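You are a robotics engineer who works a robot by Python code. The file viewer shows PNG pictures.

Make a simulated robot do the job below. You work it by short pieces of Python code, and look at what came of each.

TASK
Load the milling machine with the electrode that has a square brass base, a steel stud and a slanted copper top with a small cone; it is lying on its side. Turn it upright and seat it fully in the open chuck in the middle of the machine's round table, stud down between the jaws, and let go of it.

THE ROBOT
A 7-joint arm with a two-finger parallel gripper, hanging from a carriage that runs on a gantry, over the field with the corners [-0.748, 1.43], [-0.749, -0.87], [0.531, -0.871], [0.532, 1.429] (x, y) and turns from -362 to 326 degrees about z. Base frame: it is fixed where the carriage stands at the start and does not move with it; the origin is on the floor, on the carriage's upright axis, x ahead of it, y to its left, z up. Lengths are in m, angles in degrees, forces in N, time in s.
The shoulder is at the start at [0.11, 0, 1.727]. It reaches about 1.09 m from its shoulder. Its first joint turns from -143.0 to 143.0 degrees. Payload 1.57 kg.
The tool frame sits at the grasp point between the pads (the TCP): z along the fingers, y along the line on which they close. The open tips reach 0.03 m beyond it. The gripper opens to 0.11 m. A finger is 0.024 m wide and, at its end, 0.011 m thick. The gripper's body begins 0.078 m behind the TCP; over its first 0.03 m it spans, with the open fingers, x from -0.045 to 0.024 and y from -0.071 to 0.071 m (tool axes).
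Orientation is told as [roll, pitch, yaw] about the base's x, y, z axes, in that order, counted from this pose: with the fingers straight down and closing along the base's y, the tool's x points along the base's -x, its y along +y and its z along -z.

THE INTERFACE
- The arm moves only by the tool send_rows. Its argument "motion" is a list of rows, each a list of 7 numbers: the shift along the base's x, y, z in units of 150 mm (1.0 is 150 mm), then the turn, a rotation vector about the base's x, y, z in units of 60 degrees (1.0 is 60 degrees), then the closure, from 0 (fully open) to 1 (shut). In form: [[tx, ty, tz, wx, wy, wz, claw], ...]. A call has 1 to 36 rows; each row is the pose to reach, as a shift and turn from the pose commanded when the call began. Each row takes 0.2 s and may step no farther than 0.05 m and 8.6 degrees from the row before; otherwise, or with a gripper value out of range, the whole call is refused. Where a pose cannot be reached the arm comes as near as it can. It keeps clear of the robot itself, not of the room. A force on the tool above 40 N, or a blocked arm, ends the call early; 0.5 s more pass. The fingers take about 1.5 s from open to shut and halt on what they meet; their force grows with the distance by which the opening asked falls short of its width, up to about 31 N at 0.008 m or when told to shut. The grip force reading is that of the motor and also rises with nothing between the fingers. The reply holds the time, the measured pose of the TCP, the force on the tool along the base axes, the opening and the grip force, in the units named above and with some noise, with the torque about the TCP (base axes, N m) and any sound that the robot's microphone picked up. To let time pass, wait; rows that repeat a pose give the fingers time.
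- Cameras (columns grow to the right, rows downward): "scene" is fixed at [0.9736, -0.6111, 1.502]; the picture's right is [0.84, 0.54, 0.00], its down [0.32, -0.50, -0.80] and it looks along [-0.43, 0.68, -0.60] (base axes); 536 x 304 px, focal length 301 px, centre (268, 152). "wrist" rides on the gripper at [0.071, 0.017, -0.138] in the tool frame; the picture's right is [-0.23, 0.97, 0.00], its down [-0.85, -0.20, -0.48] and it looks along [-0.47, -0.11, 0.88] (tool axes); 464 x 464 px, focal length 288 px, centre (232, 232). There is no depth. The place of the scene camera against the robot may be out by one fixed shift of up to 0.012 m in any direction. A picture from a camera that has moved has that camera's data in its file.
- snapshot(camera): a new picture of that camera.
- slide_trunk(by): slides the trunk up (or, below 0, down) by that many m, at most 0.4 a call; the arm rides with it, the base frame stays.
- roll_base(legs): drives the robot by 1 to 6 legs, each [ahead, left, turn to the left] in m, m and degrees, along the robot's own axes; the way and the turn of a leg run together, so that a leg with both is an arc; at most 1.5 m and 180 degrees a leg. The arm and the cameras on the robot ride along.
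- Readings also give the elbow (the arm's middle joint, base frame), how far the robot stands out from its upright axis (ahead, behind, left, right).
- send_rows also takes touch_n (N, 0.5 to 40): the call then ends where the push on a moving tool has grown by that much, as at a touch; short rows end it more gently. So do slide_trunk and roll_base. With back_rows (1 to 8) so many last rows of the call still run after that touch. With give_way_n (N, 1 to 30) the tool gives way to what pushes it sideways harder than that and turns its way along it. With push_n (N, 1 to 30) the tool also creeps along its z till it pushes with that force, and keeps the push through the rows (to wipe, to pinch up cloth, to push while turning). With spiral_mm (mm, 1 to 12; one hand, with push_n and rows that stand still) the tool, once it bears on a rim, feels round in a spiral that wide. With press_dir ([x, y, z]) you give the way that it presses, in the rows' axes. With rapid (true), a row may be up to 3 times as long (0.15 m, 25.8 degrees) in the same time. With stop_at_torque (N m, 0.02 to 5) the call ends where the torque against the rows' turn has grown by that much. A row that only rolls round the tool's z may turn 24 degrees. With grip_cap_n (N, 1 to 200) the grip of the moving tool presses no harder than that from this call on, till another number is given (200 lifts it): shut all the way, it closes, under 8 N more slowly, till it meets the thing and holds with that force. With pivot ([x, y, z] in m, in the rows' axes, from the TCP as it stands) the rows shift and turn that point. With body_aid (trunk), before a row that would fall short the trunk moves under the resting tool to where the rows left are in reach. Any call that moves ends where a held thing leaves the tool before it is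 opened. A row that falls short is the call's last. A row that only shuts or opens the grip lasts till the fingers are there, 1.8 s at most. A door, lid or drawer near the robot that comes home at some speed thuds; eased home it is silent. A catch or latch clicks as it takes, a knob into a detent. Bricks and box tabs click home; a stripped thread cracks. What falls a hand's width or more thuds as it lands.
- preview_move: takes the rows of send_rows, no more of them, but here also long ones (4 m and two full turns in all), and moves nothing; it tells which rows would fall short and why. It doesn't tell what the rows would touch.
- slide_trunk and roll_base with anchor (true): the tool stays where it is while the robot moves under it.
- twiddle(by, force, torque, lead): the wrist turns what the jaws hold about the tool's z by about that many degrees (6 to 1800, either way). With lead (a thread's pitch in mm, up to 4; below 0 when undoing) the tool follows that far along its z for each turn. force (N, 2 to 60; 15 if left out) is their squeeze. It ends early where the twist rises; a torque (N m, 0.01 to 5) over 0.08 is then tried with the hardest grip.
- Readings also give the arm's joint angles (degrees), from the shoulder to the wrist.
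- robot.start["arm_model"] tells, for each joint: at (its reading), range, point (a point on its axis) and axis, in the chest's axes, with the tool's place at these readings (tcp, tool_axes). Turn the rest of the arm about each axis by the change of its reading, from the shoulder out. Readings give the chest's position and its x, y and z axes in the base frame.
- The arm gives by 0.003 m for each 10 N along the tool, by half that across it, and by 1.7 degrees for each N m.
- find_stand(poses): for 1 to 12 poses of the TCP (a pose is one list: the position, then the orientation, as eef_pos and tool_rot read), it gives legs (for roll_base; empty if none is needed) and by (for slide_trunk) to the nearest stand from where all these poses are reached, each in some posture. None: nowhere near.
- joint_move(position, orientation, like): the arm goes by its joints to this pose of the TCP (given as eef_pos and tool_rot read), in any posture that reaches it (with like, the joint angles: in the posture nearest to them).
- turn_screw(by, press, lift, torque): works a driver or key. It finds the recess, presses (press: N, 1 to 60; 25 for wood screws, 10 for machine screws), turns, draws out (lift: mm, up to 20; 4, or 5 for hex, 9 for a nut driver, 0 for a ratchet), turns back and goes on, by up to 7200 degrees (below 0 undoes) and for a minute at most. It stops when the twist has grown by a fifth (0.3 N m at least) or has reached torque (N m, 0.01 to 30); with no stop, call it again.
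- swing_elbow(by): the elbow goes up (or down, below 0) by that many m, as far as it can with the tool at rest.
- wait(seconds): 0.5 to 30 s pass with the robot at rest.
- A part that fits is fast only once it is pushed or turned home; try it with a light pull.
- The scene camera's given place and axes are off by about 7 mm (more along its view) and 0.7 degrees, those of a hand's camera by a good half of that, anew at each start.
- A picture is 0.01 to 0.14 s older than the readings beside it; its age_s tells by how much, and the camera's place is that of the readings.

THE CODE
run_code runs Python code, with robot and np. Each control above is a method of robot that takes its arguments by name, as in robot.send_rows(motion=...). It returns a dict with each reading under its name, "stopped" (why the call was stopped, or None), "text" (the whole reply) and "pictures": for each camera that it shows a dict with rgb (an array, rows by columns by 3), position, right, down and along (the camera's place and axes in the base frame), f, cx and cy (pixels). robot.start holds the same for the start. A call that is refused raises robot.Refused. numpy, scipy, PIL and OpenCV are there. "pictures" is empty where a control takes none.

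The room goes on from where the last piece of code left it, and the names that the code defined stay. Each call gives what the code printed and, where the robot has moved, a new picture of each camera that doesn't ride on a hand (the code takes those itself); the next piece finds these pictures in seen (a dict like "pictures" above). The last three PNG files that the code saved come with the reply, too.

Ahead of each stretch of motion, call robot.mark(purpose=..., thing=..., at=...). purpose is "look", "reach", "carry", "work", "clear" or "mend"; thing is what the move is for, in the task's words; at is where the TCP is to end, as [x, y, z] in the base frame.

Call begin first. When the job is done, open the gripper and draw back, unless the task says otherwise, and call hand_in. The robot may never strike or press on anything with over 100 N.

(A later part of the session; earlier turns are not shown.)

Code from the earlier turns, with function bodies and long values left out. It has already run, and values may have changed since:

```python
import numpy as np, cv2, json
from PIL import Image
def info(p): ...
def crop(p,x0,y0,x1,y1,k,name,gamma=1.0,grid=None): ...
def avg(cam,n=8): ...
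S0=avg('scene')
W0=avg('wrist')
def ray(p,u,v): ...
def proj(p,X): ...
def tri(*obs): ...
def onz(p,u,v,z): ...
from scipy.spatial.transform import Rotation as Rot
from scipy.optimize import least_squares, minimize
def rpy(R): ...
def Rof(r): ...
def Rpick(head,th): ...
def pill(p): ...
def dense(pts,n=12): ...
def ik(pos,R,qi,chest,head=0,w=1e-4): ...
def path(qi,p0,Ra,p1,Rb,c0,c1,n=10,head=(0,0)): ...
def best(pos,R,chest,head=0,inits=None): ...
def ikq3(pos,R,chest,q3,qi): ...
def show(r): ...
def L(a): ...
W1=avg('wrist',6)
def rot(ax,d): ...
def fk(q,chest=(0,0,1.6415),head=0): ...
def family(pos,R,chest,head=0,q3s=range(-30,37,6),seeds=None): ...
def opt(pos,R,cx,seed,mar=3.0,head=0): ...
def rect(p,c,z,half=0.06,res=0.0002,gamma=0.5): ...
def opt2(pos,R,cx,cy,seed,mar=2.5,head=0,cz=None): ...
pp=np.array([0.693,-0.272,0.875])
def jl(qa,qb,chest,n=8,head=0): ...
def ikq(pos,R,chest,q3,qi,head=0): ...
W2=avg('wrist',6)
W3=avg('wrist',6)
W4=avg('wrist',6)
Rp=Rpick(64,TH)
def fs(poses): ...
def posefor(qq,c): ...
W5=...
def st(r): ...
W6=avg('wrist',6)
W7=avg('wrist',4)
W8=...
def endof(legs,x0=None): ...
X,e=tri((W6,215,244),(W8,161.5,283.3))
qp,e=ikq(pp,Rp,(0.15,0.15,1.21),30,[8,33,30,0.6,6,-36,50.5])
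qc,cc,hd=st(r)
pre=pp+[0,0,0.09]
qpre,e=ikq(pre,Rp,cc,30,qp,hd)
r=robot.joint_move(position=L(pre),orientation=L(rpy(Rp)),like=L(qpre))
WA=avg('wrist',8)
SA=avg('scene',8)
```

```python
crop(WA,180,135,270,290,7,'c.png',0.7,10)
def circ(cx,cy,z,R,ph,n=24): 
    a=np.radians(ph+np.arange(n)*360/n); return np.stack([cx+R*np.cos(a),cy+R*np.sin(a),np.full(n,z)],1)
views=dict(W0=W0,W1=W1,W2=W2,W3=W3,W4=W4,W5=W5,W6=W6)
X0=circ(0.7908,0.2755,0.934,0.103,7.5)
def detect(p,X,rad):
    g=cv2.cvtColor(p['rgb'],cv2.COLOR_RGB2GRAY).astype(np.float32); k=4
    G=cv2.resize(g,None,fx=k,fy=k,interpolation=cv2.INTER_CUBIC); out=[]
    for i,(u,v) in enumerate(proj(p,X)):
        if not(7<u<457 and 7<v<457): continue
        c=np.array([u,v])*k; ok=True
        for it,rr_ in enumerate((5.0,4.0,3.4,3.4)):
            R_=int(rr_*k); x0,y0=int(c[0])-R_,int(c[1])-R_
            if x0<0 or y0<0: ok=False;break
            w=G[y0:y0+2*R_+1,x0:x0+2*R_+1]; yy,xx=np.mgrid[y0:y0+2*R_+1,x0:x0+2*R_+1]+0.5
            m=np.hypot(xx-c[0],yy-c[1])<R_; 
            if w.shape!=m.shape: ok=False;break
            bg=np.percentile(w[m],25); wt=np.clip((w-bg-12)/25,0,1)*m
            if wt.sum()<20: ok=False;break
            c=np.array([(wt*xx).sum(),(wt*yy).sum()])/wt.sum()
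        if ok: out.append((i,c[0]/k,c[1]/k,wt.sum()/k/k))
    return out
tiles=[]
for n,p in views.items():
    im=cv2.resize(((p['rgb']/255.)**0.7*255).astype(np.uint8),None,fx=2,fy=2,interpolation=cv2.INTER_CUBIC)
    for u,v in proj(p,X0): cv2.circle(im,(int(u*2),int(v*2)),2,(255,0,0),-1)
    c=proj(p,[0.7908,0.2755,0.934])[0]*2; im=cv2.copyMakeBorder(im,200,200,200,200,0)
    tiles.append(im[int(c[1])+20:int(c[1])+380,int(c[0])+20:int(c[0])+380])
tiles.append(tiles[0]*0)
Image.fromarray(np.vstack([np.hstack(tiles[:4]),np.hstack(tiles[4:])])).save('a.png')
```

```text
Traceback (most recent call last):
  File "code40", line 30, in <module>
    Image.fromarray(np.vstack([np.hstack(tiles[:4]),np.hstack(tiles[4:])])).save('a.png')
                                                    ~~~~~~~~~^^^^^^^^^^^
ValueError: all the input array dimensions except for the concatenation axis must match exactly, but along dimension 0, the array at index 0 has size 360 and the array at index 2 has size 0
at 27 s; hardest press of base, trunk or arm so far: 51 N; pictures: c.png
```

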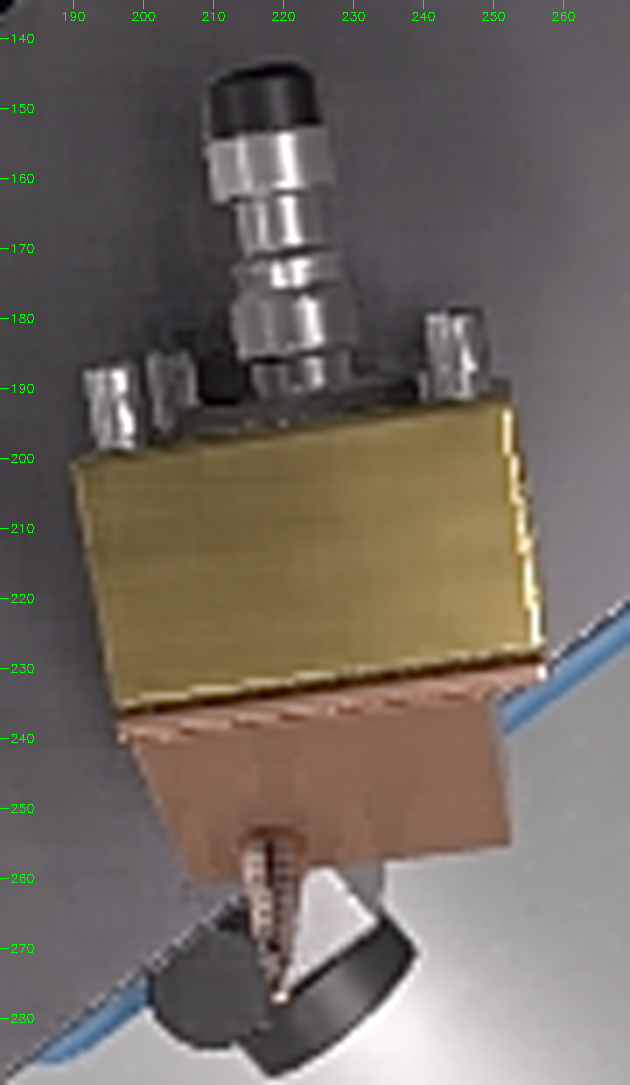

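```python
def corr(p,d):
    # d: shift (right,down,along) and rotvec (deg) in the camera's own axes
    M=np.stack([p['right'],p['down'],p['along']],1); U,_,Vt=np.linalg.svd(M); M=U@Vt
    M2=M@Rot.from_rotvec(np.radians(d[3:6])).as_matrix()
    o=dict(p); o['position']=p['position']+M@d[:3]; o['right'],o['down'],o['along']=M2.T; return o
obs={}
for n,p in views.items():
    d=detect(p,X0,3); uv=proj(p,X0); 
    off=np.median([[u-uv[i,0],v-uv[i,1]] for i,u,v,a in d],0)
    p2=dict(p); p2['cx']=p['cx']+off[0]; p2['cy']=p['cy']+off[1]
    d=detect(p2,X0,3); obs[n]=d; print(n,len(d),off,np.median([a for *_,a in d]))
# scene bolts picked from the enlarged picture
sb=np.array([(353.6,125.4),(347.5,127.5),(343,129.5),(340.1,133.5),(338.5,137.4),(339.8,141.6),(342.6,146.3),(347.8,150.7),(355,154.4),(363.3,157.7),(372.5,159.5),(381.4,159.6),(389.5,158.4),(400.5,152.7),(403.3,148.5),(403.1,143.9),(401.4,139.4),(396.6,135.2)])
uv=proj(S0,X0); print(np.c_[np.arange(24),uv].round(1))
```

```text
W0 24 [0.1226 1.0185] 18.642775
W1 24 [-0.9992  1.3684] 18.505207
W2 24 [-1.0575  1.3189] 18.5561
W3 17 [-3.1638  2.1896] 19.091389
W4 17 [-3.5799  0.9899] 18.552738
W5 24 [-1.5476  0.7451] 18.286957
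W6 9 [-5.7685  1.4156] 18.883121
[[  0.  396.4 145.6]
 [  1.  396.3 141.2]
 [  2.  393.9 136.7]
 [  3.  389.7 132.5]
 [  4.  384.1 128.8]
 [  5.  377.3 125.9]
 [  6.  369.9 123.8]
 [  7.  362.3 122.6]
 [  8.  354.8 122.4]
 [  9.  347.9 123.2]
 [ 10.  342.  125. ]
 [ 11.  337.5 127.7]
 [ 12.  334.5 131.1]
 [ 13.  333.4 135.1]
 [ 14.  334.4 139.6]
 [ 15.  337.6 144.1]
 [ 16.  342.8 148.3]
 [ 17.  349.8 152. ]
 [ 18.  358.  154.8]
 [ 19.  366.9 156.4]
 [ 20.  375.7 156.6]
 [ 21.  383.6 155.5]
 [ 22.  389.9 153.1]
 [ 23.  394.3 149.7]]
at 27 s; hardest press of base, trunk or arm so far: 51 N; pictures: none, as the robot has not moved
```

```python
sidx=[9,10,11,12,13,14,15,16,17,18,19,20,21,23,0,1,2,3]
def spot(p,u,v,rr_=2.5):
    g=cv2.cvtColor(p['rgb'],cv2.COLOR_RGB2GRAY).astype(np.float32); k=4
    G=cv2.resize(g,None,fx=k,fy=k,interpolation=cv2.INTER_CUBIC); c=np.array([u,v])*k
    for it in range(3):
        R_=int(rr_*k); x0,y0=int(c[0])-R_,int(c[1])-R_; w=G[y0:y0+2*R_+1,x0:x0+2*R_+1]; yy,xx=np.mgrid[y0:y0+2*R_+1,x0:x0+2*R_+1]+0.5
        d=np.hypot(xx-c[0],yy-c[1]); m=d<R_; bg=np.median(w[(d>R_-3)&m]); wt=np.clip(np.abs(w-bg)-6,0,25)*m
        c=np.array([(wt*xx).sum(),(wt*yy).sum()])/wt.sum()
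    return c/k
allv=dict(views,W7=W7,W8=W8,WA=WA)
def solve(ties,extra=None,verbose=True):
    names=list(allv); tn=list(ties)
    def un(v):
        return v[:6],v[6:12],v[12:17],v[17:17+6*len(names)].reshape(-1,6),v[17+6*len(names):].reshape(-1,3)
    def f(v):
        dw,ds,c,dp,T=un(v); X=circ(*c); res=[dw[:3]/0.003,dw[3:]/0.3,ds[:3]/0.009,ds[3:]/0.5,(dp[:,:3]/0.0005).ravel(),(dp[:,3:]/0.06).ravel()]
        cams={n:corr(corr(allv[n],dp[j]),dw) for j,n in enumerate(names)}; cams['S']=corr(S0,ds)
        for n in obs:
            o=np.array(obs[n]); res.append(((proj(cams[n],X[o[:,0].astype(int)])-o[:,1:3])/0.4).ravel())
        res.append(((proj(cams['S'],X[sidx])-sb)/0.5).ravel())
        for k,t in enumerate(tn):
            for n,u,v_ in ties[t]: res.append((proj(cams[n],T[k])[0]-[u,v_])/0.5)
        return np.concatenate(res)
    T0=[tri(*[((S0 if n=='S' else allv[n]),u,v_) for n,u,v_ in ties[t]])[0] for t in tn]
    v0=np.r_[np.zeros(12),0.7908,0.2755,0.934,0.103,7.5,np.zeros(6*len(names)),np.ravel(T0)]
    rr=least_squares(f,v0,loss='soft_l1',f_scale=1.5,x_scale='jac'); dw,ds,c,dp,T=un(rr.x)
    sd=np.sqrt(np.diag(np.linalg.inv(rr.jac.T@rr.jac)))
    if verbose:
        print('wrist',dw,'sd',sd[:6]);print('scene',ds,'sd',sd[6:12]);print('circle',c,'sd',sd[12:17]);print('rms',np.sqrt(np.mean(rr.fun**2)))
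        for k,t in enumerate(tn): print(t,T[k],sd[17+6*len(names)+3*k:][:3])
    return dw,ds,c,dict(zip(names,dp)),dict(zip(tn,T))
dw,ds,cfit,dp,T=solve({'s1':[('W6',*spot(W6,215,244)),('W8',*spot(W8,161.5,283.3))]})
for n,u,v in [('WA',76,186),('WA',11,246),('W6',443,220),('W6',153,250),('W0',11.5,55.5),('W3',332,264.5),('W0',156,12.5),('W6',128,109),('W6',194.5,98),('W8',21,78),('W8',122,61),('W1',93.5,92),('W1',157,90),('W1',93.5,185),('W1',157,183.5)]:
    print(n,u,v,onz(corr(allv[n],dw),u,v,T['s1'][2]))
```

```text
wrist [ 0.0033 -0.0041  0.0044  0.0439 -0.0016  0.0165] sd [0.0014 0.0013 0.0026 0.1162 0.0908 0.1499]
scene [-0.0082 -0.0011  0.0092  0.2539 -0.4767  0.3504] sd [0.0058 0.0057 0.0057 0.2962 0.3247 0.2626]
circle [0.7911 0.2791 0.9255 0.1043 5.9196] sd [0.0014 0.001  0.0034 0.0004 0.1528]
rms 1.5595740446569872
s1 [ 0.5158 -0.1007  0.7141] [0.0025 0.0025 0.007 ]
WA 76 186 [ 0.5196 -0.1108  0.7141]
WA 11 246 [ 0.3763 -0.1117  0.7141]
W6 443 220 [ 1.0049 -0.0982  0.7141]
W6 153 250 [ 0.3696 -0.0972  0.7141]
W0 11.5 55.5 [ 0.5136 -0.0955  0.7141]
W3 332 264.5 [ 1.0072 -0.0988  0.7141]
W0 156 12.5 [0.5138 0.2169 0.7141]
W6 128 109 [0.3701 0.2126 0.7141]
W6 194.5 98 [0.5144 0.2143 0.7141]
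W8 21 78 [0.3727 0.2087 0.7141]
W8 122 61 [0.5158 0.2083 0.7141]
W1 93.5 92 [0.3693 0.4291 0.7141]
W1 157 90 [0.5172 0.4292 0.7141]
W1 93.5 185 [0.3706 0.2132 0.7141]
W1 157 183.5 [0.5167 0.2138 0.7141]
at 27 s; hardest press of base, trunk or arm so far: 51 N; pictures: none, as the robot has not moved
```

```python
raw={'s1':[('W6',215,244),('W8',161.5,283.3),('WA',76,186),('W0',11.5,55.5)],
's2':[('WA',11,246),('W6',153,250)],
's3':[('W6',443,220),('W3',332,264.5)],
's4':[('W0',156,12.5),('W6',194.5,98),('W8',122,61),('W1',157,183.5),('W2',157,191),('W5',138,202.5),('W3',87,162)],
's5':[('W6',128,109),('W8',21,78),('W1',93.5,185),('W2',93.5,192.5),('W5',73,214),('W3',19.5,173.5)],
's6':[('W1',157,90),('W2',157,98),('W5',118,104),('W3',65,59)],
's7':[('W1',93.5,92),('W2',93.5,100),('W5',50,115)]}
ties={t:[(n,*spot(allv[n],u,v,3.0)) for n,u,v in l] for t,l in raw.items()}
def proj2(p,X):
    r=np.atleast_2d(X)-p['position']; z=r@p['along']; x=(r@p['right'])/z; y=(r@p['down'])/z
    s=1+p.get('k1',0)*(x*x+y*y)
    return np.stack([p['cx']+p['f']*x*s,p['cy']+p['f']*y*s],-1)
def solve(ties,intr=True,verbose=True):
    names=list(allv); tn=list(ties); N=len(names)
    def un(v): return v[:6],v[6:12],v[12:17],v[17:19],v[19:19+6*N].reshape(-1,6),v[19+6*N:].reshape(-1,3)
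    def f(v,rep=False):
        dw,ds,c,it,dp,T=un(v); X=circ(*c); res=[dw[:3]/0.003,dw[3:]/0.3,ds[:3]/0.009,ds[3:]/0.5,it/(np.array([0.02,0.1]) if intr else 1e-6),(dp[:,:3]/0.0005).ravel(),(dp[:,3:]/0.06).ravel()]
        cams={n:corr(corr(allv[n],dp[j]),dw) for j,n in enumerate(names)}
        for n in cams: cams[n]['f']=cams[n]['f']*(1+it[0]); cams[n]['k1']=it[1]
        cams['S']=corr(S0,ds)
        for n in obs:
            o=np.array(obs[n]); e=(proj2(cams[n],X[o[:,0].astype(int)])-o[:,1:3]); res.append(e.ravel()/0.4)
            if rep: print(n,'rms %.2f'%np.sqrt(np.mean(e**2)),np.abs(e).max().round(1),dp[names.index(n)])
        e=proj2(cams['S'],X[sidx])-sb; res.append(e.ravel()/0.5)
        if rep: print('S',np.sqrt(np.mean(e**2)))
        for k,t in enumerate(tn):
            for n,u,v_ in ties[t]:
                e=proj2(cams[n],T[k])[0]-[u,v_]; res.append(e/0.5)
                if rep and np.abs(e).max()>0.8: print(t,n,e)
        return np.concatenate(res)
    T0=[tri(*[((S0 if n=='S' else allv[n]),u,v_) for n,u,v_ in ties[t]])[0] for t in tn]
    v0=np.r_[np.zeros(12),0.7908,0.2755,0.934,0.103,6,0,0,np.zeros(6*N),np.ravel(T0)]
    rr=least_squares(f,v0,loss='soft_l1',f_scale=1.5,x_scale='jac'); dw,ds,c,it,dp,T=un(rr.x)
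    sd=np.sqrt(np.diag(np.linalg.inv(rr.jac.T@rr.jac)))
    if verbose:
        print('wrist',dw,'sd',sd[:6]);print('scene',ds,'sd',sd[6:12]);print('circle',c,'sd',sd[12:17]);print('intr',it,sd[17:19],'cost',rr.cost); f(rr.x,True)
        print({t:T[k].round(4) for k,t in enumerate(tn)})
    return dw,ds,c,it,dict(zip(names,dp)),dict(zip(tn,T))
a1=solve(ties,False); print(); a2=solve(ties,True)
```

```text
wrist [ 0.0037 -0.0044  0.0023 -0.0379 -0.076  -0.0097] sd [0.0012 0.0011 0.0022 0.0872 0.0812 0.126 ]
scene [-0.0085 -0.0016  0.0082  0.2743 -0.48    0.3394] sd [0.0057 0.0056 0.0054 0.2961 0.3236 0.2586]
circle [0.7908 0.279  0.9267 0.1044 5.9284] sd [0.0012 0.0009 0.0029 0.0003 0.1295]
intr [0. 0.] [0. 0.] cost 203.0784007729692
W0 rms 1.44 4.0 [ 0.0001 -0.0002  0.0018  0.0443  0.0019  0.0471]
W1 rms 0.48 2.9 [-0.0002 -0.0003 -0.     -0.0221 -0.0131 -0.0441]
W2 rms 0.78 4.3 [ 0.0001 -0.0006 -0.0001  0.0336  0.0005 -0.0126]
W3 rms 0.12 0.3 [-0.0002  0.0001 -0.0002 -0.0131  0.0026 -0.0341]
W4 rms 0.13 0.3 [ 0.0007  0.0007 -0.0001 -0.0473  0.0424  0.047 ]
W5 rms 0.39 1.8 [-0.0005  0.0002  0.     -0.025  -0.0371 -0.0448]
W6 rms 0.21 0.4 [-0.0002  0.0006 -0.0003 -0.025  -0.0245  0.0166]
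S 0.2005546818487936
{'s1': array([ 0.5113, -0.1051,  0.7006]), 's2': array([ 0.3616, -0.1052,  0.6972]), 's3': array([ 1.0127, -0.1034,  0.7012]), 's4': array([0.5116, 0.2154, 0.7016]), 's5': array([0.3634, 0.2149, 0.7031]), 's6': array([0.5126, 0.4338, 0.7059]), 's7': array([0.3588, 0.4393, 0.6949])}

wrist [ 0.0039 -0.0047 -0.0004  0.0134 -0.1073  0.0394] sd [0.0013 0.0012 0.0024 0.1169 0.0836 0.1262]
scene [-0.0083 -0.0014  0.0107  0.2601 -0.4617  0.3756] sd [0.0057 0.0055 0.0057 0.2953 0.3238 0.2604]
circle [0.7907 0.279  0.9257 0.1041 5.8738] sd [0.0012 0.0009 0.0028 0.0004 0.1302]
intr [0.0117 0.0008] [0.0051 0.0021] cost 200.50427781572031
W0 rms 1.43 3.9 [ 0.0001 -0.0002  0.0012  0.0584 -0.0048  0.0535]
W1 rms 0.47 2.9 [-0.0001 -0.0002 -0.0001 -0.0265 -0.0074 -0.0448]
W2 rms 0.79 4.3 [ 0.0001 -0.0005 -0.0002  0.0287  0.007  -0.0129]
W3 rms 0.12 0.3 [-0.0003  0.0001 -0.0002 -0.0205 -0.0206 -0.0402]
W4 rms 0.12 0.2 [ 0.0004  0.0007 -0.0001 -0.0566  0.03    0.0375]
W5 rms 0.39 1.8 [-0.0005  0.0003 -0.     -0.0338 -0.0418 -0.0496]
W6 rms 0.19 0.4 [-0.0002  0.0004 -0.0002 -0.0116 -0.0227  0.0135]
S 0.20237862455200992
{'s1': array([ 0.5116, -0.1044,  0.6981]), 's2': array([ 0.3618, -0.1044,  0.6942]), 's3': array([ 1.012 , -0.1032,  0.6964]), 's4': array([0.5122, 0.2157, 0.6997]), 's5': array([0.3647, 0.2152, 0.7017]), 's6': array([0.5134, 0.4334, 0.7039]), 's7': array([0.3604, 0.4388, 0.6931])}
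at 27 s; hardest press of base, trunk or arm so far: 51 N; pictures: none, as the robot has not moved
```

```python
dw,ds,cfit,it,dp,T=a1
for n in obs:
    o=np.array(obs[n]); e=np.linalg.norm(proj(corr(corr(allv[n],dp[n]),dw),circ(*cfit)[o[:,0].astype(int)])-o[:,1:3],axis=1)
    obs[n]=[x for x,ee in zip(obs[n],e) if ee<0.9]; print(n,len(obs[n]),end='; ')
print()
dw,ds,cfit,it,dp,T=solve(ties,False)
def WC(p): return corr(p,dw)
def SC(p): return corr(p,ds)
def pose(r): return np.array(r['eef_pos']),Rof(r['tool_rot'])
def draw(p,box,k,name,segs=(),pts=(),gamma=0.7):
    x0,y0,x1,y1=box; im=crop(p,x0,y0,x1,y1,k,name,gamma,10)
    for s in segs:
        uv=((proj(p,np.array(s))-[x0,y0])*k*16).astype(np.int32); cv2.polylines(im,[uv],False,(255,0,0),1,cv2.LINE_AA,4)
    for X in pts:
        uv=(proj(p,X)[0]-[x0,y0])*k; cv2.circle(im,(int(uv[0]),int(uv[1])),3,(0,255,255),-1)
    Image.fromarray(im).save(name); return im
# fingers in the camera's own reading of the tool pose
Mc=np.stack([[-0.227,0.9739,0.0],[-0.8552,-0.1998,-0.4784],[-0.4661,-0.1077,0.8781]],1)
pt,Rt=pose(r)
segs=[[pt+Rt@np.array(v) for v in ([0.012,s*0.0551,-0.05],[0.012,s*0.0551,0.03],[-0.012,s*0.0551,0.03],[-0.012,s*0.0551,-0.05])] for s in (-1,1)]
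draw(WC(WA),(60,150,400,320),4,'a.png',segs,gamma=0.5)
draw(WA,(60,150,400,320),4,'b.png',segs,gamma=0.5)
wp=[(190.4,201),(252.8,191.7),(257.8,228.3),(196,236.6)]; sp=[(252.3,240.3),(262,256),(251.3,261),(242.7,245)]
Xs=[]
for a,b in zip(wp,sp):
    X,e=tri((WC(WA),*a),(SC(S0),*b)); Xs.append(X); print(X,e)
Xs=np.array(Xs); print(np.linalg.norm(Xs-np.roll(Xs,-1,0),axis=1))
```

```text
W0 13; W1 23; W2 23; W3 17; W4 17; W5 23; W6 9; 
wrist [ 0.0042 -0.0053  0.002  -0.2492 -0.1231 -0.0019] sd [0.0012 0.0011 0.0021 0.0882 0.0805 0.1228]
scene [-0.0085 -0.0013  0.0091  0.2628 -0.4686  0.3613] sd [0.0057 0.0055 0.0054 0.2953 0.3236 0.2591]
circle [0.791  0.2783 0.9263 0.1042 5.8964] sd [0.0012 0.0009 0.0028 0.0003 0.1265]
intr [ 0. -0.] [0. 0.] cost 34.00547860884876
W0 rms 0.13 0.2 [-0.0001 -0.     -0.0001  0.0145 -0.0345  0.0037]
W1 rms 0.15 0.5 [-0.0002 -0.0003  0.0001 -0.0069 -0.0143 -0.0161]
W2 rms 0.13 0.3 [ 0.0002 -0.0008  0.0001  0.0374  0.0013 -0.0049]
W3 rms 0.12 0.3 [-0.0001 -0.     -0.     -0.0089  0.0138 -0.0324]
W4 rms 0.12 0.3 [ 0.0007  0.0006  0.     -0.049   0.0515  0.0472]
W5 rms 0.13 0.3 [-0.0004  0.0002  0.0002 -0.0229 -0.0242 -0.0323]
W6 rms 0.20 0.3 [-0.0001  0.0005 -0.0002 -0.015  -0.0173  0.0232]
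S 0.20144544370997727
{'s1': array([ 0.5118, -0.106 ,  0.7024]), 's2': array([ 0.3621, -0.1061,  0.6991]), 's3': array([ 1.0125, -0.1047,  0.7017]), 's4': array([0.512 , 0.214 , 0.7025]), 's5': array([0.3635, 0.2137, 0.7034]), 's6': array([0.5127, 0.4325, 0.7052]), 's7': array([0.3585, 0.4384, 0.6935])}
[ 0.6732 -0.2418  0.8886] [0.0012, 0.0012]
[ 0.7176 -0.2666  0.8898] [0.0005, 0.0005]
[ 0.7038 -0.2914  0.8906] [0.0003, 0.0003]
[ 0.6601 -0.2663  0.8892] [0.0006, 0.0006]
[0.0508 0.0284 0.0504 0.0277]
at 27 s; hardest press of base, trunk or arm so far: 51 N; pictures: a.png, b.png
```

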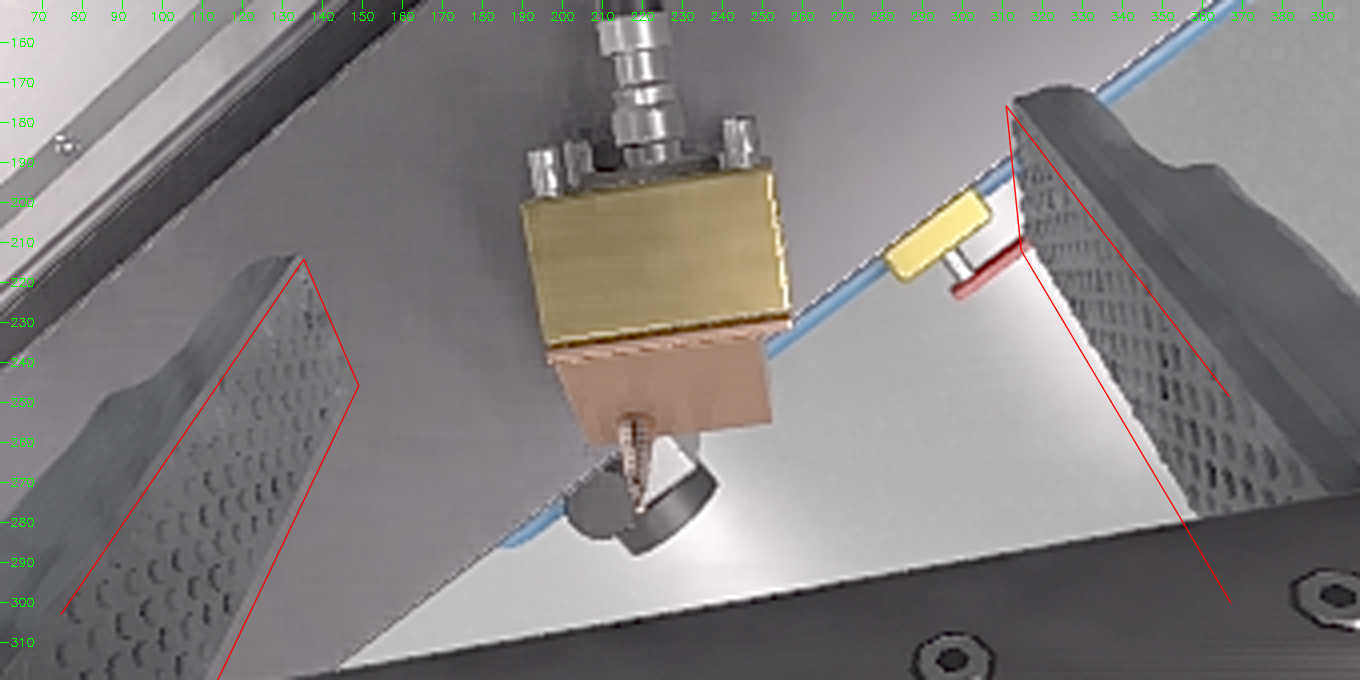

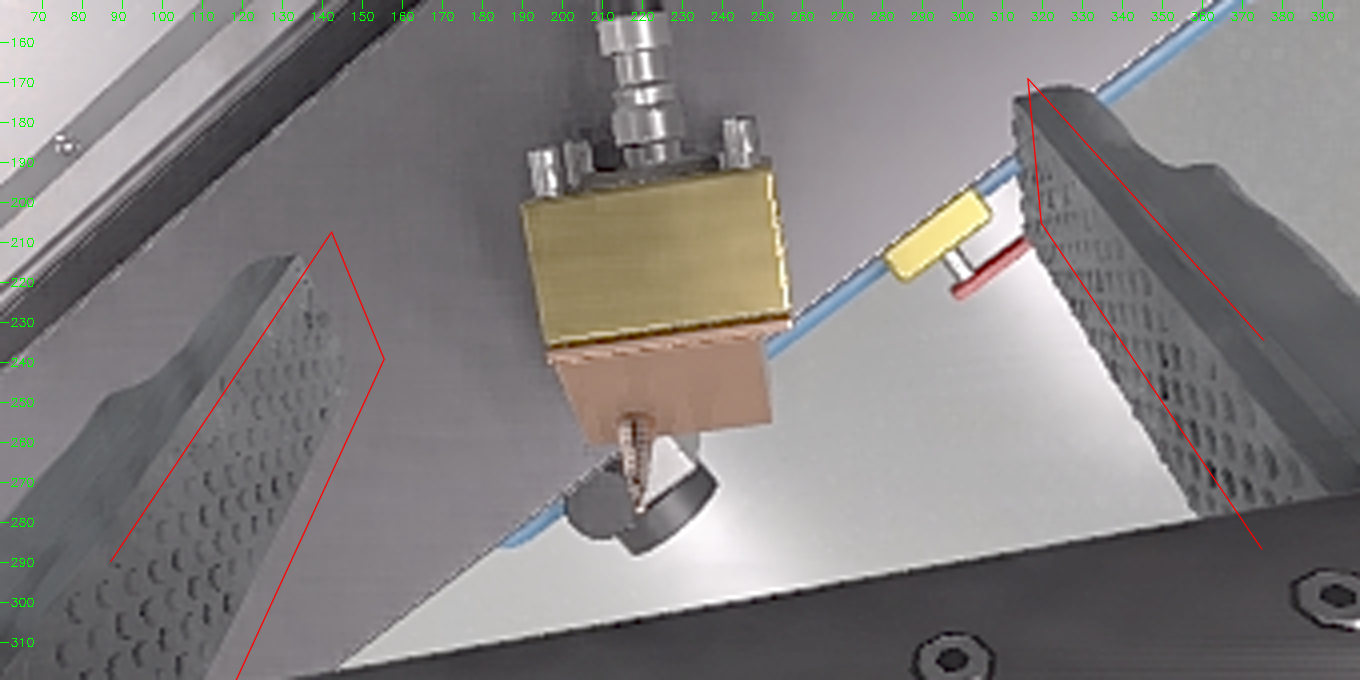

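```python
def rows_to(p0,Ra,p1,Rb,c0,c1,n,ease=True):
    rv=Rot.from_matrix(Rb@Ra.T).as_rotvec(degrees=True); out=[]
    for i in range(1,n+1):
        t=i/n; s=(0.5*t+0.5*t*t*(3-2*t)) if ease else t
        out.append(L(np.r_[(np.array(p1)-p0)*s/0.15,rv*s/60,c0+(c1-c0)*t]))
    return out
HEAD=60.6; a_=np.array([np.cos(np.radians(HEAD)),np.sin(np.radians(HEAD)),0])
Bc=np.array([0.6954,-0.2542,0.8642]); Rg=Rpick(HEAD,18)
pg=Bc+np.array([0,0,0.0138])-0.0257*a_; print(pg)
pc,Rc=pre.copy(),Rp.copy()   # commanded pose
tgt=pg+[0,0,0.018]
rows=rows_to(pc,Rc,tgt,Rg,0,0.3,5)
pv=robot.preview_move(motion=rows_to(pc,Rc,pg,Rg,0,0.3,6)); print(pv['text'])
if 'every row' in pv['text']:
    robot.mark(purpose='reach',thing='electrode',at=L(pg))
    r=robot.send_rows(motion=rows); print(r['text']); pc,Rc=tgt,Rg
    qc,cc,hd=st(r); print('clear',pill(dense(fk(qc,cc,hd)[0],4)).min())
    WB=avg('wrist',8); crop(WB,0,0,464,464,2,'w.png',0.7,20)
    draw(WC(WB),(160,90,300,300),6,'c.png',[np.r_[Xs,Xs[:1]]])
```

```text
[ 0.6828 -0.2766  0.878 ]
every row is in reach
time_s: 28.3
eef_pos: [0.6833, -0.276, 0.8963]
tool_rot: [-0.3, 18.2, -119.7]
force: [0.4, -0.1, 0.1]
ft_torque: [-0.01, 0.02, 0.01]
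opening: 0.0772
gripper_force: 0.1
joint angles: [9.1, 32.3, 30.3, -1.8, 7.8, -32.6, 50.8]
elbow: [0.5566, -0.1593, 1.225]
joints allow a turn about the tool's z of: [120.0, -230.0]
trunk travel left (down, up): [-0.226, 0.369]
robot x, y, heading: [0.1503, 0.15, -0.2]
stands out: [0.588, 0.14, 0.1, 0.549]
chest position: [0.1498, 0.1495, 1.2887]
chest axes: [[1.0, -0.0032, 0.0001], [0.0032, 1.0, 0.0], [-0.0001, 0.0, 1.0]]
hardest press of base, trunk or arm so far: 51 N
stops so far: 5
clear 0.1444250111017973
at 28 s; hardest press of base, trunk or arm so far: 51 N; pictures: scene, w.png, c.png
```

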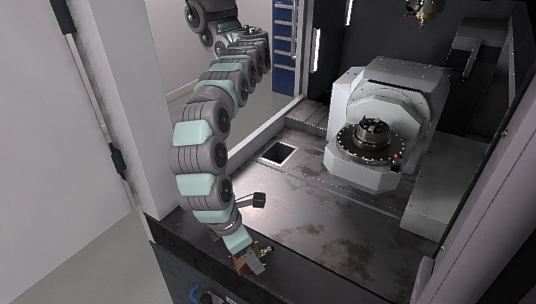

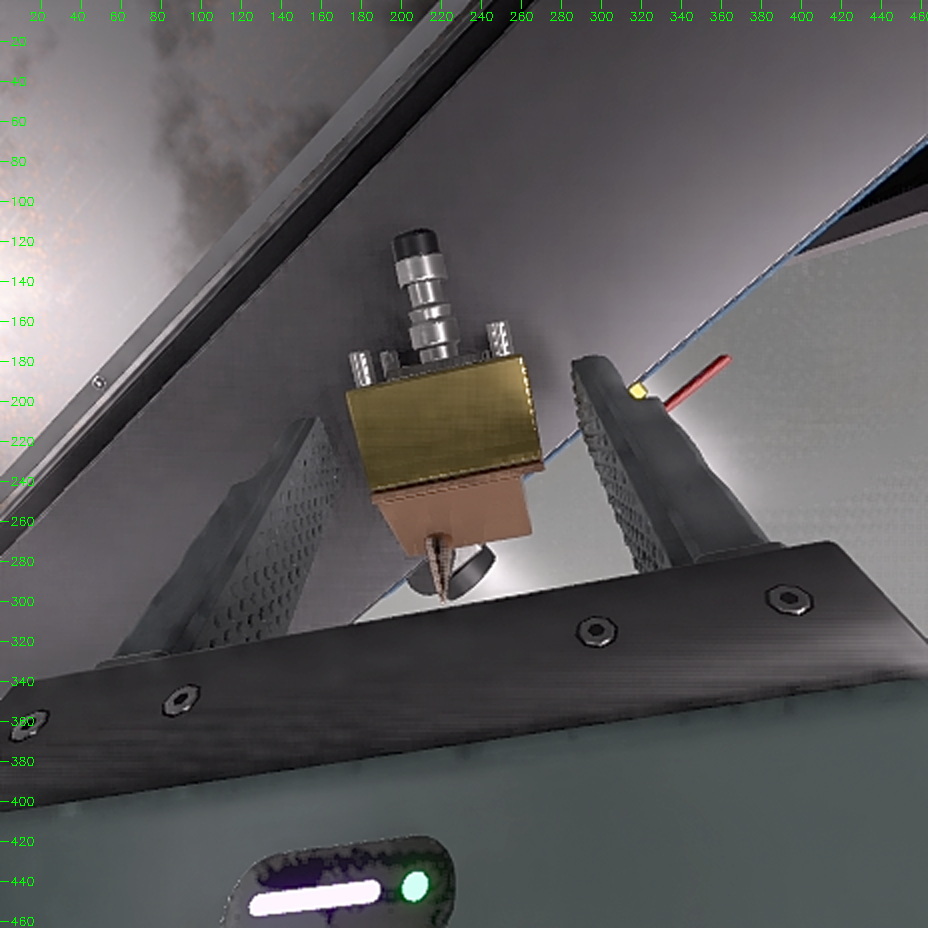

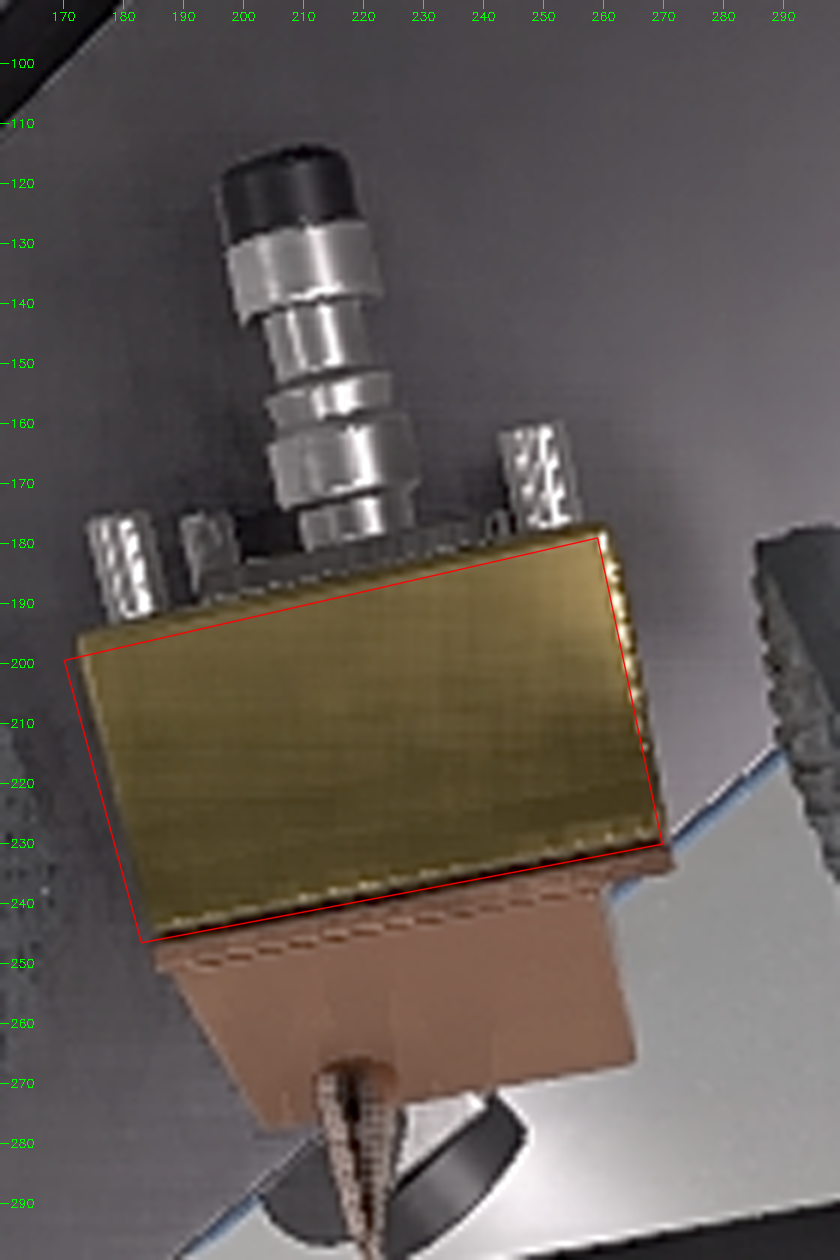

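```python
wb=[(172.3,195.7),(260.7,176.7),(270.3,230),(184,245.5)]
for z in (0.886,0.8895,0.893):
    A_=np.array([onz(WC(WA),*p,z) for p in wp]); B_=np.array([onz(WC(WB),*p,z) for p in wb])
    print(z,np.linalg.norm(A_-np.roll(A_,-1,0),axis=1),np.linalg.norm(B_-np.roll(B_,-1,0),axis=1),(A_-B_).mean(0))
B_=np.array([onz(WC(WB),*p,0.889) for p in wb])
hh=[np.degrees(np.arctan2(*(B_[1]-B_[0])[1::-1]))+90,np.degrees(np.arctan2(*(B_[2]-B_[3])[1::-1]))+90,np.degrees(np.arctan2(*(B_[0]-B_[3])[1::-1])),np.degrees(np.arctan2(*(B_[1]-B_[2])[1::-1]))]; print(hh)
HEAD=np.average(hh,weights=[2,2,1,1]); a_=np.array([np.cos(np.radians(HEAD)),np.sin(np.radians(HEAD)),0])
Bc=(B_[0]+B_[1])/2-[0,0,0.0252]; Rg=Rpick(HEAD,18); pg=Bc+np.array([0,0,0.0138])-0.0257*a_; print(HEAD,Bc,pg)
assert np.linalg.norm(pg-pc)<0.022
robot.mark(purpose='reach',thing='electrode',at=L(pg))
rows=rows_to(pc,Rc,pg,Rg,0.3,0.42,3)
r=robot.send_rows(motion=rows); print(r['text']); pc,Rc=pg,Rg
if r['stopped'] is None and np.linalg.norm(r['force'])<4:
    r=robot.send_rows(motion=[[0,0,0,0,0,0,1.0]]); print(r['text'])
WG=avg('wrist',8); crop(WG,0,0,464,464,2,'w.png',0.7,20);
```

```text
0.886 [0.0508 0.0297 0.0514 0.0296] [0.051  0.0303 0.051  0.0296] [-0.0011 -0.0006  0.    ]
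0.8895 [0.0501 0.0293 0.0506 0.0292] [0.0498 0.0296 0.0499 0.029 ] [-0.0011 -0.0005  0.    ]
0.893 [0.0493 0.0288 0.0498 0.0287] [0.0487 0.029  0.0488 0.0283] [-0.0011 -0.0004  0.    ]
[np.float64(59.963965402175475), np.float64(59.21442235681124), np.float64(59.242512748324444), np.float64(59.32942208755961)]
59.48811839230958 [ 0.6974 -0.2533  0.8638] [ 0.6843 -0.2755  0.8776]
time_s: 29.2
eef_pos: [0.6835, -0.2761, 0.8785]
tool_rot: [0.2, 18.0, -120.2]
force: [-0.7, -0.3, 0.5]
ft_torque: [0.0, 0.02, 0.03]
opening: 0.0642
gripper_force: 0.0
joint angles: [9.4, 32.1, 30.1, -2.6, 8.6, -31.3, 51.0]
elbow: [0.5541, -0.1619, 1.216]
joints allow a turn about the tool's z of: [120.0, -230.0]
trunk travel left (down, up): [-0.226, 0.369]
robot x, y, heading: [0.1503, 0.15, -0.2]
stands out: [0.584, 0.14, 0.1, 0.546]
chest position: [0.1497, 0.1495, 1.2886]
chest axes: [[1.0, -0.0032, 0.0], [0.0032, 1.0, 0.0], [0.0, 0.0, 1.0]]
hardest press of base, trunk or arm so far: 51 N
stops so far: 5
time_s: 30.3
eef_pos: [0.683, -0.2757, 0.8785]
tool_rot: [0.1, 18.0, -120.2]
force: [-1.3, 0.7, 0.8]
mean force: [-0.76, 0.02, 0.46]
ft_torque: [0.29, -0.04, 0.01]
opening: 0.0509
gripper_force: 30.8
joint angles: [9.2, 32.1, 30.2, -2.6, 8.5, -31.4, 51.0]
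elbow: [0.5552, -0.1601, 1.2111]
joints allow a turn about the tool's z of: [120.0, -230.0]
trunk travel left (down, up): [-0.226, 0.369]
robot x, y, heading: [0.1503, 0.1499, -0.2]
stands out: [0.583, 0.14, 0.1, 0.546]
chest position: [0.1494, 0.1493, 1.2886]
chest axes: [[1.0, -0.0033, -0.0003], [0.0033, 1.0, -0.0001], [0.0003, 0.0001, 1.0]]
hardest press of base, trunk or arm so far: 51 N
stops so far: 5
at 30 s; hardest press of base, trunk or arm so far: 51 N; pictures: scene, w.png
```

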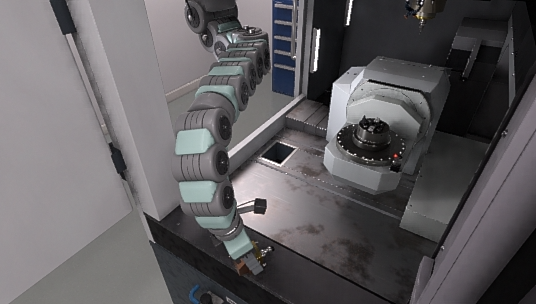

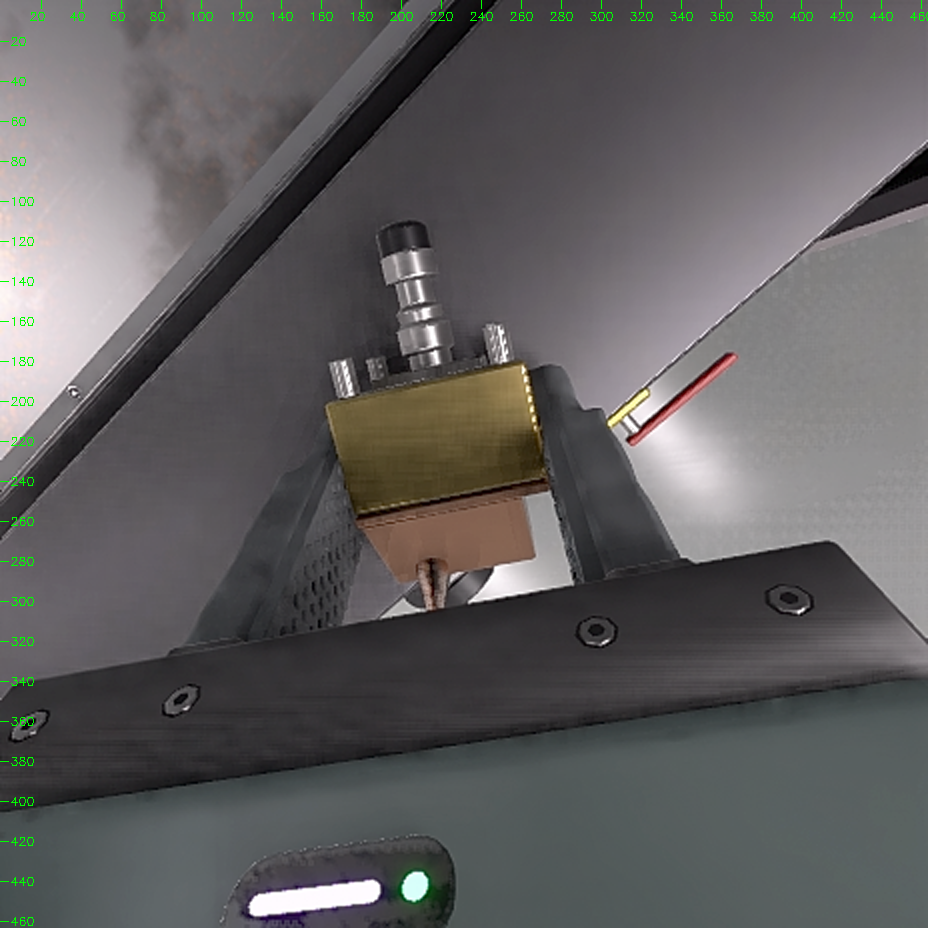

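```python
qc,cc,hd=st(r); pt,Rt=pose(r)
# electrode in the tool frame: base-bottom centre and stud direction
E_o=Rt.T@(Bc-pt); E_a=Rt.T@a_; E_s=Rt.T@np.array([0,0,1.]); E_l=np.cross(E_s,E_a); print(E_o,E_a)
Ep=np.array([E_o+E_a*h+E_s*s+E_l*l for h in (0,-0.06) for s in (-.026,.026) for l in (-.026,.026)]+[E_o+E_a*0.048]+[[0.085,0.017,-0.138]])
def obst(X):
    X=np.atleast_2d(X); rr_=np.hypot(X[:,0]-0.791,X[:,1]-0.278)
    def cyl(R,z): return np.hypot(np.maximum(rr_-R,0),np.maximum(X[:,2]-z,0))
    def box(a,b): return np.linalg.norm(np.maximum(np.maximum(np.array(a)-X,X-np.array(b)),0),axis=1)
    return np.min([cyl(0.05,1.01),cyl(0.112,0.93),box([0.66,0.15,0.7],[0.92,0.40,0.915]),box([0.64,0.385,0.7],[0.95,0.8,1.10]),box([0.33,-0.3,0],[0.37,0.8,0.85]),box([0.33,-0.30,0],[1.2,-0.15,0.84])],0)
def sim(qa,ca,ha,qb,cb,hb,n=8):
    for t in np.linspace(0,1,n+1):
        qq=np.array(qa)*(1-t)+np.array(qb)*t; c=np.array(ca)*(1-t)+np.array(cb)*t; pts,Rm=fk(qq,c,ha*(1-t)+hb*t)
        print('%.2f'%t,'tcp',pts[-1].round(3),'rpy',rpy(Rm).round(0),'stud',(Rm@E_a).round(2),'pillar %.3f'%pill(dense(pts,4)).min(),'arm %.3f'%obst(dense(pts[:15],3)).min(),'load %.3f'%obst(pts[-1]+Ep@Rm.T).min())
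pl=np.array([0.70,-0.235,1.02]); Rl=Rof([0,-5,-112])
ql,e=ikq(pl,Rl,cc,30,qc,hd); print(ql,e)
print(robot.preview_move(motion=rows_to(pc,Rc,pl,Rl,1,1,8))['text'])
c2=np.array([-0.12,0.17,cc[2]]); h2=38
sim(ql,cc,hd,ql,c2,h2)
Ri=Rof([0,-72,0]); seat=np.array([0.791,0.278,0.992]); pin=seat-Ri@E_o; print(pin, Ri@E_a)
for c_,h_ in ((c2,h2),((-0.2,0.17,cc[2]),h2)):
  for dz in (0.085,0):
    print(c_,dz)
    for qq,cl,pts in family(pin+[0,0,dz],Ri,c_,h_,q3s=[0,12,24],seeds=[[30,30,0,-12,0,15,0],[30,10,0,20,0,-10,0]]): print('  ',qq.round(1),'arm %.3f'%obst(dense(pts[:15],3)).min(),'ymax %.2f'%pts[:,1].max())
```

```text
[0.0207 0.0011 0.0222] [0.951  0.0049 0.309 ]
[-16.6132  30.9099  36.       6.7575  -8.5839 -39.      52.5679] 0.01017239697934301
would fall short: row 4, 5, 6, 7, 8 (row 4: joint 2, 3 at its end (1 is at the shoulder); short by 0.009 m and 1.0 degrees; the last pose is in reach with the trunk moved by 0.15 m; with body_aid the robot looks for a place from which the rows are in reach)
0.00 tcp [ 0.705 -0.239  1.021] rpy [  -2.   -5. -112.] stud [ 0.34  0.86 -0.38] pillar 0.248 arm 0.294 load 0.132
0.12 tcp [ 0.701 -0.189  1.021] rpy [  -2.   -5. -107.] stud [ 0.27  0.88 -0.38] pillar 0.259 arm 0.297 load 0.132
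0.25 tcp [ 0.694 -0.136  1.021] rpy [  -2.   -5. -102.] stud [ 0.19  0.9  -0.38] pillar 0.273 arm 0.305 load 0.133
0.38 tcp [ 0.682 -0.082  1.021] rpy [ -2.  -5. -98.] stud [ 0.12  0.92 -0.38] pillar 0.291 arm 0.308 load 0.151
0.50 tcp [ 0.666 -0.025  1.021] rpy [ -2.  -5. -93.] stud [ 0.04  0.92 -0.38] pillar 0.302 arm 0.307 load 0.129
0.62 tcp [0.646 0.032 1.021] rpy [ -2.  -5. -88.] stud [-0.04  0.92 -0.38] pillar 0.321 arm 0.287 load 0.086
0.75 tcp [0.621 0.09  1.021] rpy [ -2.  -5. -83.] stud [-0.11  0.92 -0.38] pillar 0.347 arm 0.263 load 0.076
0.88 tcp [0.591 0.149 1.021] rpy [ -2.  -5. -79.] stud [-0.19  0.9  -0.38] pillar 0.380 arm 0.244 load 0.073
1.00 tcp [0.556 0.208 1.021] rpy [ -2.  -5. -74.] stud [-0.26  0.88 -0.38] pillar 0.420 arm 0.203 load 0.100
[0.7763 0.2769 1.0186] [ 0.      0.0049 -1.    ]
[-0.12    0.17    1.2886] 0.085
   [ 33.7  16.    0.   22.5  -4.5 -22.    3.2] arm 0.125 ymax 0.28
   [ 22.8  15.8  12.   21.9   8.4 -21.5  10.7] arm 0.125 ymax 0.28
   [ 10.2  15.4  24.   20.   21.3 -19.8  16.4] arm 0.125 ymax 0.28
[-0.12    0.17    1.2886] 0
   [ 33.7  13.8   0.   20.9  -5.1 -17.7   4.4] arm 0.112 ymax 0.28
   [ 21.5  13.6  12.   20.3   6.6 -17.3  13.1] arm 0.112 ymax 0.28
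   [  7.4  12.9  24.   18.1  18.9 -15.6  20. ] arm 0.112 ymax 0.28
(-0.2, 0.17, np.float64(1.2886)) 0.085
   [ 34.3  21.2   0.   14.1  -4.8 -16.1   4.3] arm 0.125 ymax 0.28
   [ 19.   21.5  12.   12.9   8.1 -15.2   3.1] arm 0.125 ymax 0.28
   [  0.8  23.3  24.    8.2  21.9 -12.2  -6.4] arm 0.125 ymax 0.33
(-0.2, 0.17, np.float64(1.2886)) 0
   [ 34.3  36.8   0.  -16.3   7.8   9.   -5.8] arm 0.112 ymax 0.28
   [ 34.3  19.6   0.   12.1  -6.1 -11.9   6.1] arm 0.112 ymax 0.28
   [ 20.4  36.5  12.  -15.1  -6.1   8.   -3.4] arm 0.112 ymax 0.29
   [ 18.   20.   12.   10.8   8.5 -10.9   3.8] arm 0.112 ymax 0.29
   [  2.3  33.8  24.   -9.5 -38.5   4.5  25.9] arm 0.112 ymax 0.34
   [ -1.3  22.9  24.    4.3  31.4  -7.1 -16.4] arm 0.112 ymax 0.34
at 30 s; hardest press of base, trunk or arm so far: 51 N; pictures: scene
```

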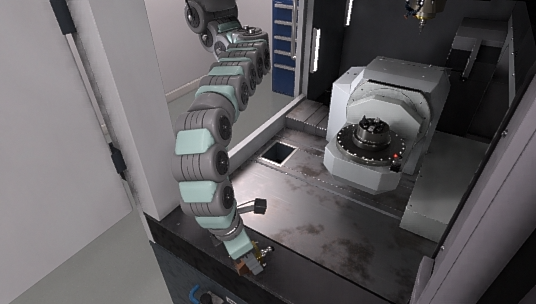

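```python
for pl,rp_ in (([0.70,-0.272,0.985],[0,10,-118]),([0.71,-0.272,1.0],[0,5,-118]),([0.715,-0.28,1.01],[0,0,-118]),([0.69,-0.275,0.97],[0,15,-120])):
    ql,e=ikq(np.array(pl),Rof(rp_),cc,30,qc,hd); print(pl,ql.round(1),e,robot.preview_move(motion=rows_to(pc,Rc,pl,Rof(rp_),1,1,6))['text'][:90])
pl=np.array([0.71,-0.272,1.0]); Rl=Rof([0,5,-118]); ql,e=ikq(pl,Rl,cc,30,qc,hd)
for c2,h2 in (((-0.12,0.15,cc[2]),32),):
    sim(ql,cc,hd,ql,c2,h2,6)
    for q3 in (0,12):
      for off in ([-0.04,0,0.10],[0,0,0.085]):
        qh,e=ikq(pin+off,Ri,c2,q3,[22,16,q3,22,8,-21,10],h2); print(qh.round(1),e); sim(ql,c2,h2,qh,c2,h2,6)
```

```text
[0.7, -0.272, 0.985] [  1.   30.6  31.7   5.1   7.1 -39.   56.4] 0.0006642118106546372 every row is in reach
[0.71, -0.272, 1.0] [ -1.3  30.7  31.1   5.8   2.5 -39.   58. ] 0.0004261294447513729 every row is in reach
[0.715, -0.28, 1.01] [ -2.   30.9  30.    6.   -2.7 -38.5  58.7] 2.3046115999153253e-09 every row is in reach
[0.69, -0.275, 0.97] [  4.3  30.2  31.9   4.4  12.4 -39.   56.6] 0.0007365496551938621 every row is in reach
0.00 tcp [ 0.71  -0.272  1.   ] rpy [  -0.    5. -118.] stud [ 0.46  0.86 -0.22] pillar 0.199 arm 0.332 load 0.114
0.17 tcp [ 0.702 -0.218  1.   ] rpy [  -0.    5. -113.] stud [ 0.38  0.9  -0.22] pillar 0.201 arm 0.332 load 0.114
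0.33 tcp [ 0.689 -0.16   1.   ] rpy [  -0.    5. -107.] stud [ 0.29  0.93 -0.22] pillar 0.208 arm 0.332 load 0.114
0.50 tcp [ 0.67 -0.1   1.  ] rpy [  -0.    5. -102.] stud [ 0.21  0.95 -0.22] pillar 0.221 arm 0.334 load 0.128
0.67 tcp [ 0.646 -0.037  1.   ] rpy [ -0.   5. -97.] stud [ 0.12  0.97 -0.22] pillar 0.241 arm 0.328 load 0.130
0.83 tcp [0.616 0.027 1.   ] rpy [ -0.   5. -91.] stud [ 0.02  0.97 -0.22] pillar 0.268 arm 0.296 load 0.087
1.00 tcp [0.579 0.092 1.   ] rpy [ -0.   5. -86.] stud [-0.07  0.97 -0.22] pillar 0.303 arm 0.279 load 0.078
[ 23.6  14.2   0.   26.2  -8.2 -25.3   4.6] 7.293504795850047e-11
0.00 tcp [0.579 0.092 1.   ] rpy [ -0.   5. -86.] stud [-0.07  0.97 -0.22] pillar 0.303 arm 0.279 load 0.078
0.17 tcp [0.647 0.075 1.021] rpy [  7. -12. -72.] stud [-0.24  0.84 -0.49] pillar 0.350 arm 0.268 load 0.065
0.33 tcp [0.707 0.094 1.04 ] rpy [  9. -27. -56.] stud [-0.35  0.62 -0.7 ] pillar 0.391 arm 0.238 load 0.065
0.50 tcp [0.748 0.14  1.054] rpy [  9. -40. -40.] stud [-0.38  0.39 -0.84] pillar 0.412 arm 0.211 load 0.056
0.67 tcp [0.767 0.198 1.066] rpy [  6. -51. -24.] stud [-0.32  0.18 -0.93] pillar 0.422 arm 0.168 load 0.023
0.83 tcp [0.761 0.25  1.086] rpy [  3. -61. -10.] stud [-0.18  0.05 -0.98] pillar 0.430 arm 0.140 load 0.000
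1.00 tcp [0.736 0.277 1.119] rpy [ -0. -72.   0.] stud [ 0.  0. -1.] pillar 0.441 arm 0.147 load 0.034
[ 24.3  15.8   0.   22.8  -7.9 -22.3   5.5] 5.498886432822316e-14
0.00 tcp [0.579 0.092 1.   ] rpy [ -0.   5. -86.] stud [-0.07  0.97 -0.22] pillar 0.303 arm 0.279 load 0.078
0.17 tcp [0.649 0.074 1.016] rpy [  7. -11. -72.] stud [-0.23  0.85 -0.48] pillar 0.347 arm 0.265 load 0.060
0.33 tcp [0.712 0.089 1.032] rpy [ 10. -26. -57.] stud [-0.34  0.64 -0.69] pillar 0.386 arm 0.233 load 0.059
0.50 tcp [0.76  0.13  1.043] rpy [ 10. -39. -42.] stud [-0.37  0.41 -0.83] pillar 0.408 arm 0.202 load 0.048
0.67 tcp [0.787 0.186 1.055] rpy [  8. -50. -26.] stud [-0.32  0.21 -0.93] pillar 0.420 arm 0.175 load 0.029
0.83 tcp [0.791 0.24  1.073] rpy [  4. -61. -12.] stud [-0.18  0.07 -0.98] pillar 0.428 arm 0.139 load 0.000
1.00 tcp [0.776 0.277 1.104] rpy [ -0. -72.   0.] stud [ 0.  0. -1.] pillar 0.437 arm 0.125 load 0.019
[ 15.6  14.   12.   25.9   5.7 -25.2  15.3] 1.6082490655692359e-09
0.00 tcp [0.579 0.092 1.   ] rpy [ -0.   5. -86.] stud [-0.07  0.97 -0.22] pillar 0.303 arm 0.279 load 0.078
0.17 tcp [0.641 0.066 1.022] rpy [  8. -10. -75.] stud [-0.18  0.87 -0.47] pillar 0.334 arm 0.279 load 0.070
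0.33 tcp [0.695 0.071 1.046] rpy [ 13. -25. -63.] stud [-0.26  0.69 -0.67] pillar 0.367 arm 0.260 load 0.079
0.50 tcp [0.737 0.104 1.067] rpy [ 14. -39. -50.] stud [-0.29  0.48 -0.83] pillar 0.390 arm 0.238 load 0.082
0.67 tcp [0.759 0.157 1.083] rpy [ 13. -51. -35.] stud [-0.26  0.27 -0.93] pillar 0.398 arm 0.205 load 0.061
0.83 tcp [0.759 0.219 1.099] rpy [  9. -62. -19.] stud [-0.15  0.11 -0.98] pillar 0.400 arm 0.165 load 0.016
1.00 tcp [0.736 0.277 1.119] rpy [  0. -72.  -0.] stud [ 0.  0. -1.] pillar 0.403 arm 0.147 load 0.034
[ 13.7  15.6  12.   22.3   5.1 -22.   13.4] 3.3944885036643533e-09
0.00 tcp [0.579 0.092 1.   ] rpy [ -0.   5. -86.] stud [-0.07  0.97 -0.22] pillar 0.303 arm 0.279 load 0.078
0.17 tcp [0.643 0.07  1.016] rpy [  9.  -9. -75.] stud [-0.19  0.87 -0.46] pillar 0.336 arm 0.273 load 0.064
0.33 tcp [0.702 0.075 1.036] rpy [ 13. -24. -63.] stud [-0.27  0.7  -0.66] pillar 0.369 arm 0.250 load 0.068
0.50 tcp [0.749 0.106 1.054] rpy [ 15. -38. -50.] stud [-0.3   0.49 -0.82] pillar 0.392 arm 0.224 load 0.068
0.67 tcp [0.779 0.157 1.07 ] rpy [ 14. -50. -36.] stud [-0.26  0.28 -0.92] pillar 0.404 arm 0.202 load 0.056
0.83 tcp [0.788 0.217 1.085] rpy [  9. -61. -19.] stud [-0.16  0.11 -0.98] pillar 0.409 arm 0.159 load 0.004
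1.00 tcp [0.776 0.277 1.104] rpy [  0. -72.  -0.] stud [ 0.  0. -1.] pillar 0.413 arm 0.125 load 0.019
at 30 s; hardest press of base, trunk or arm so far: 51 N; pictures: scene
```

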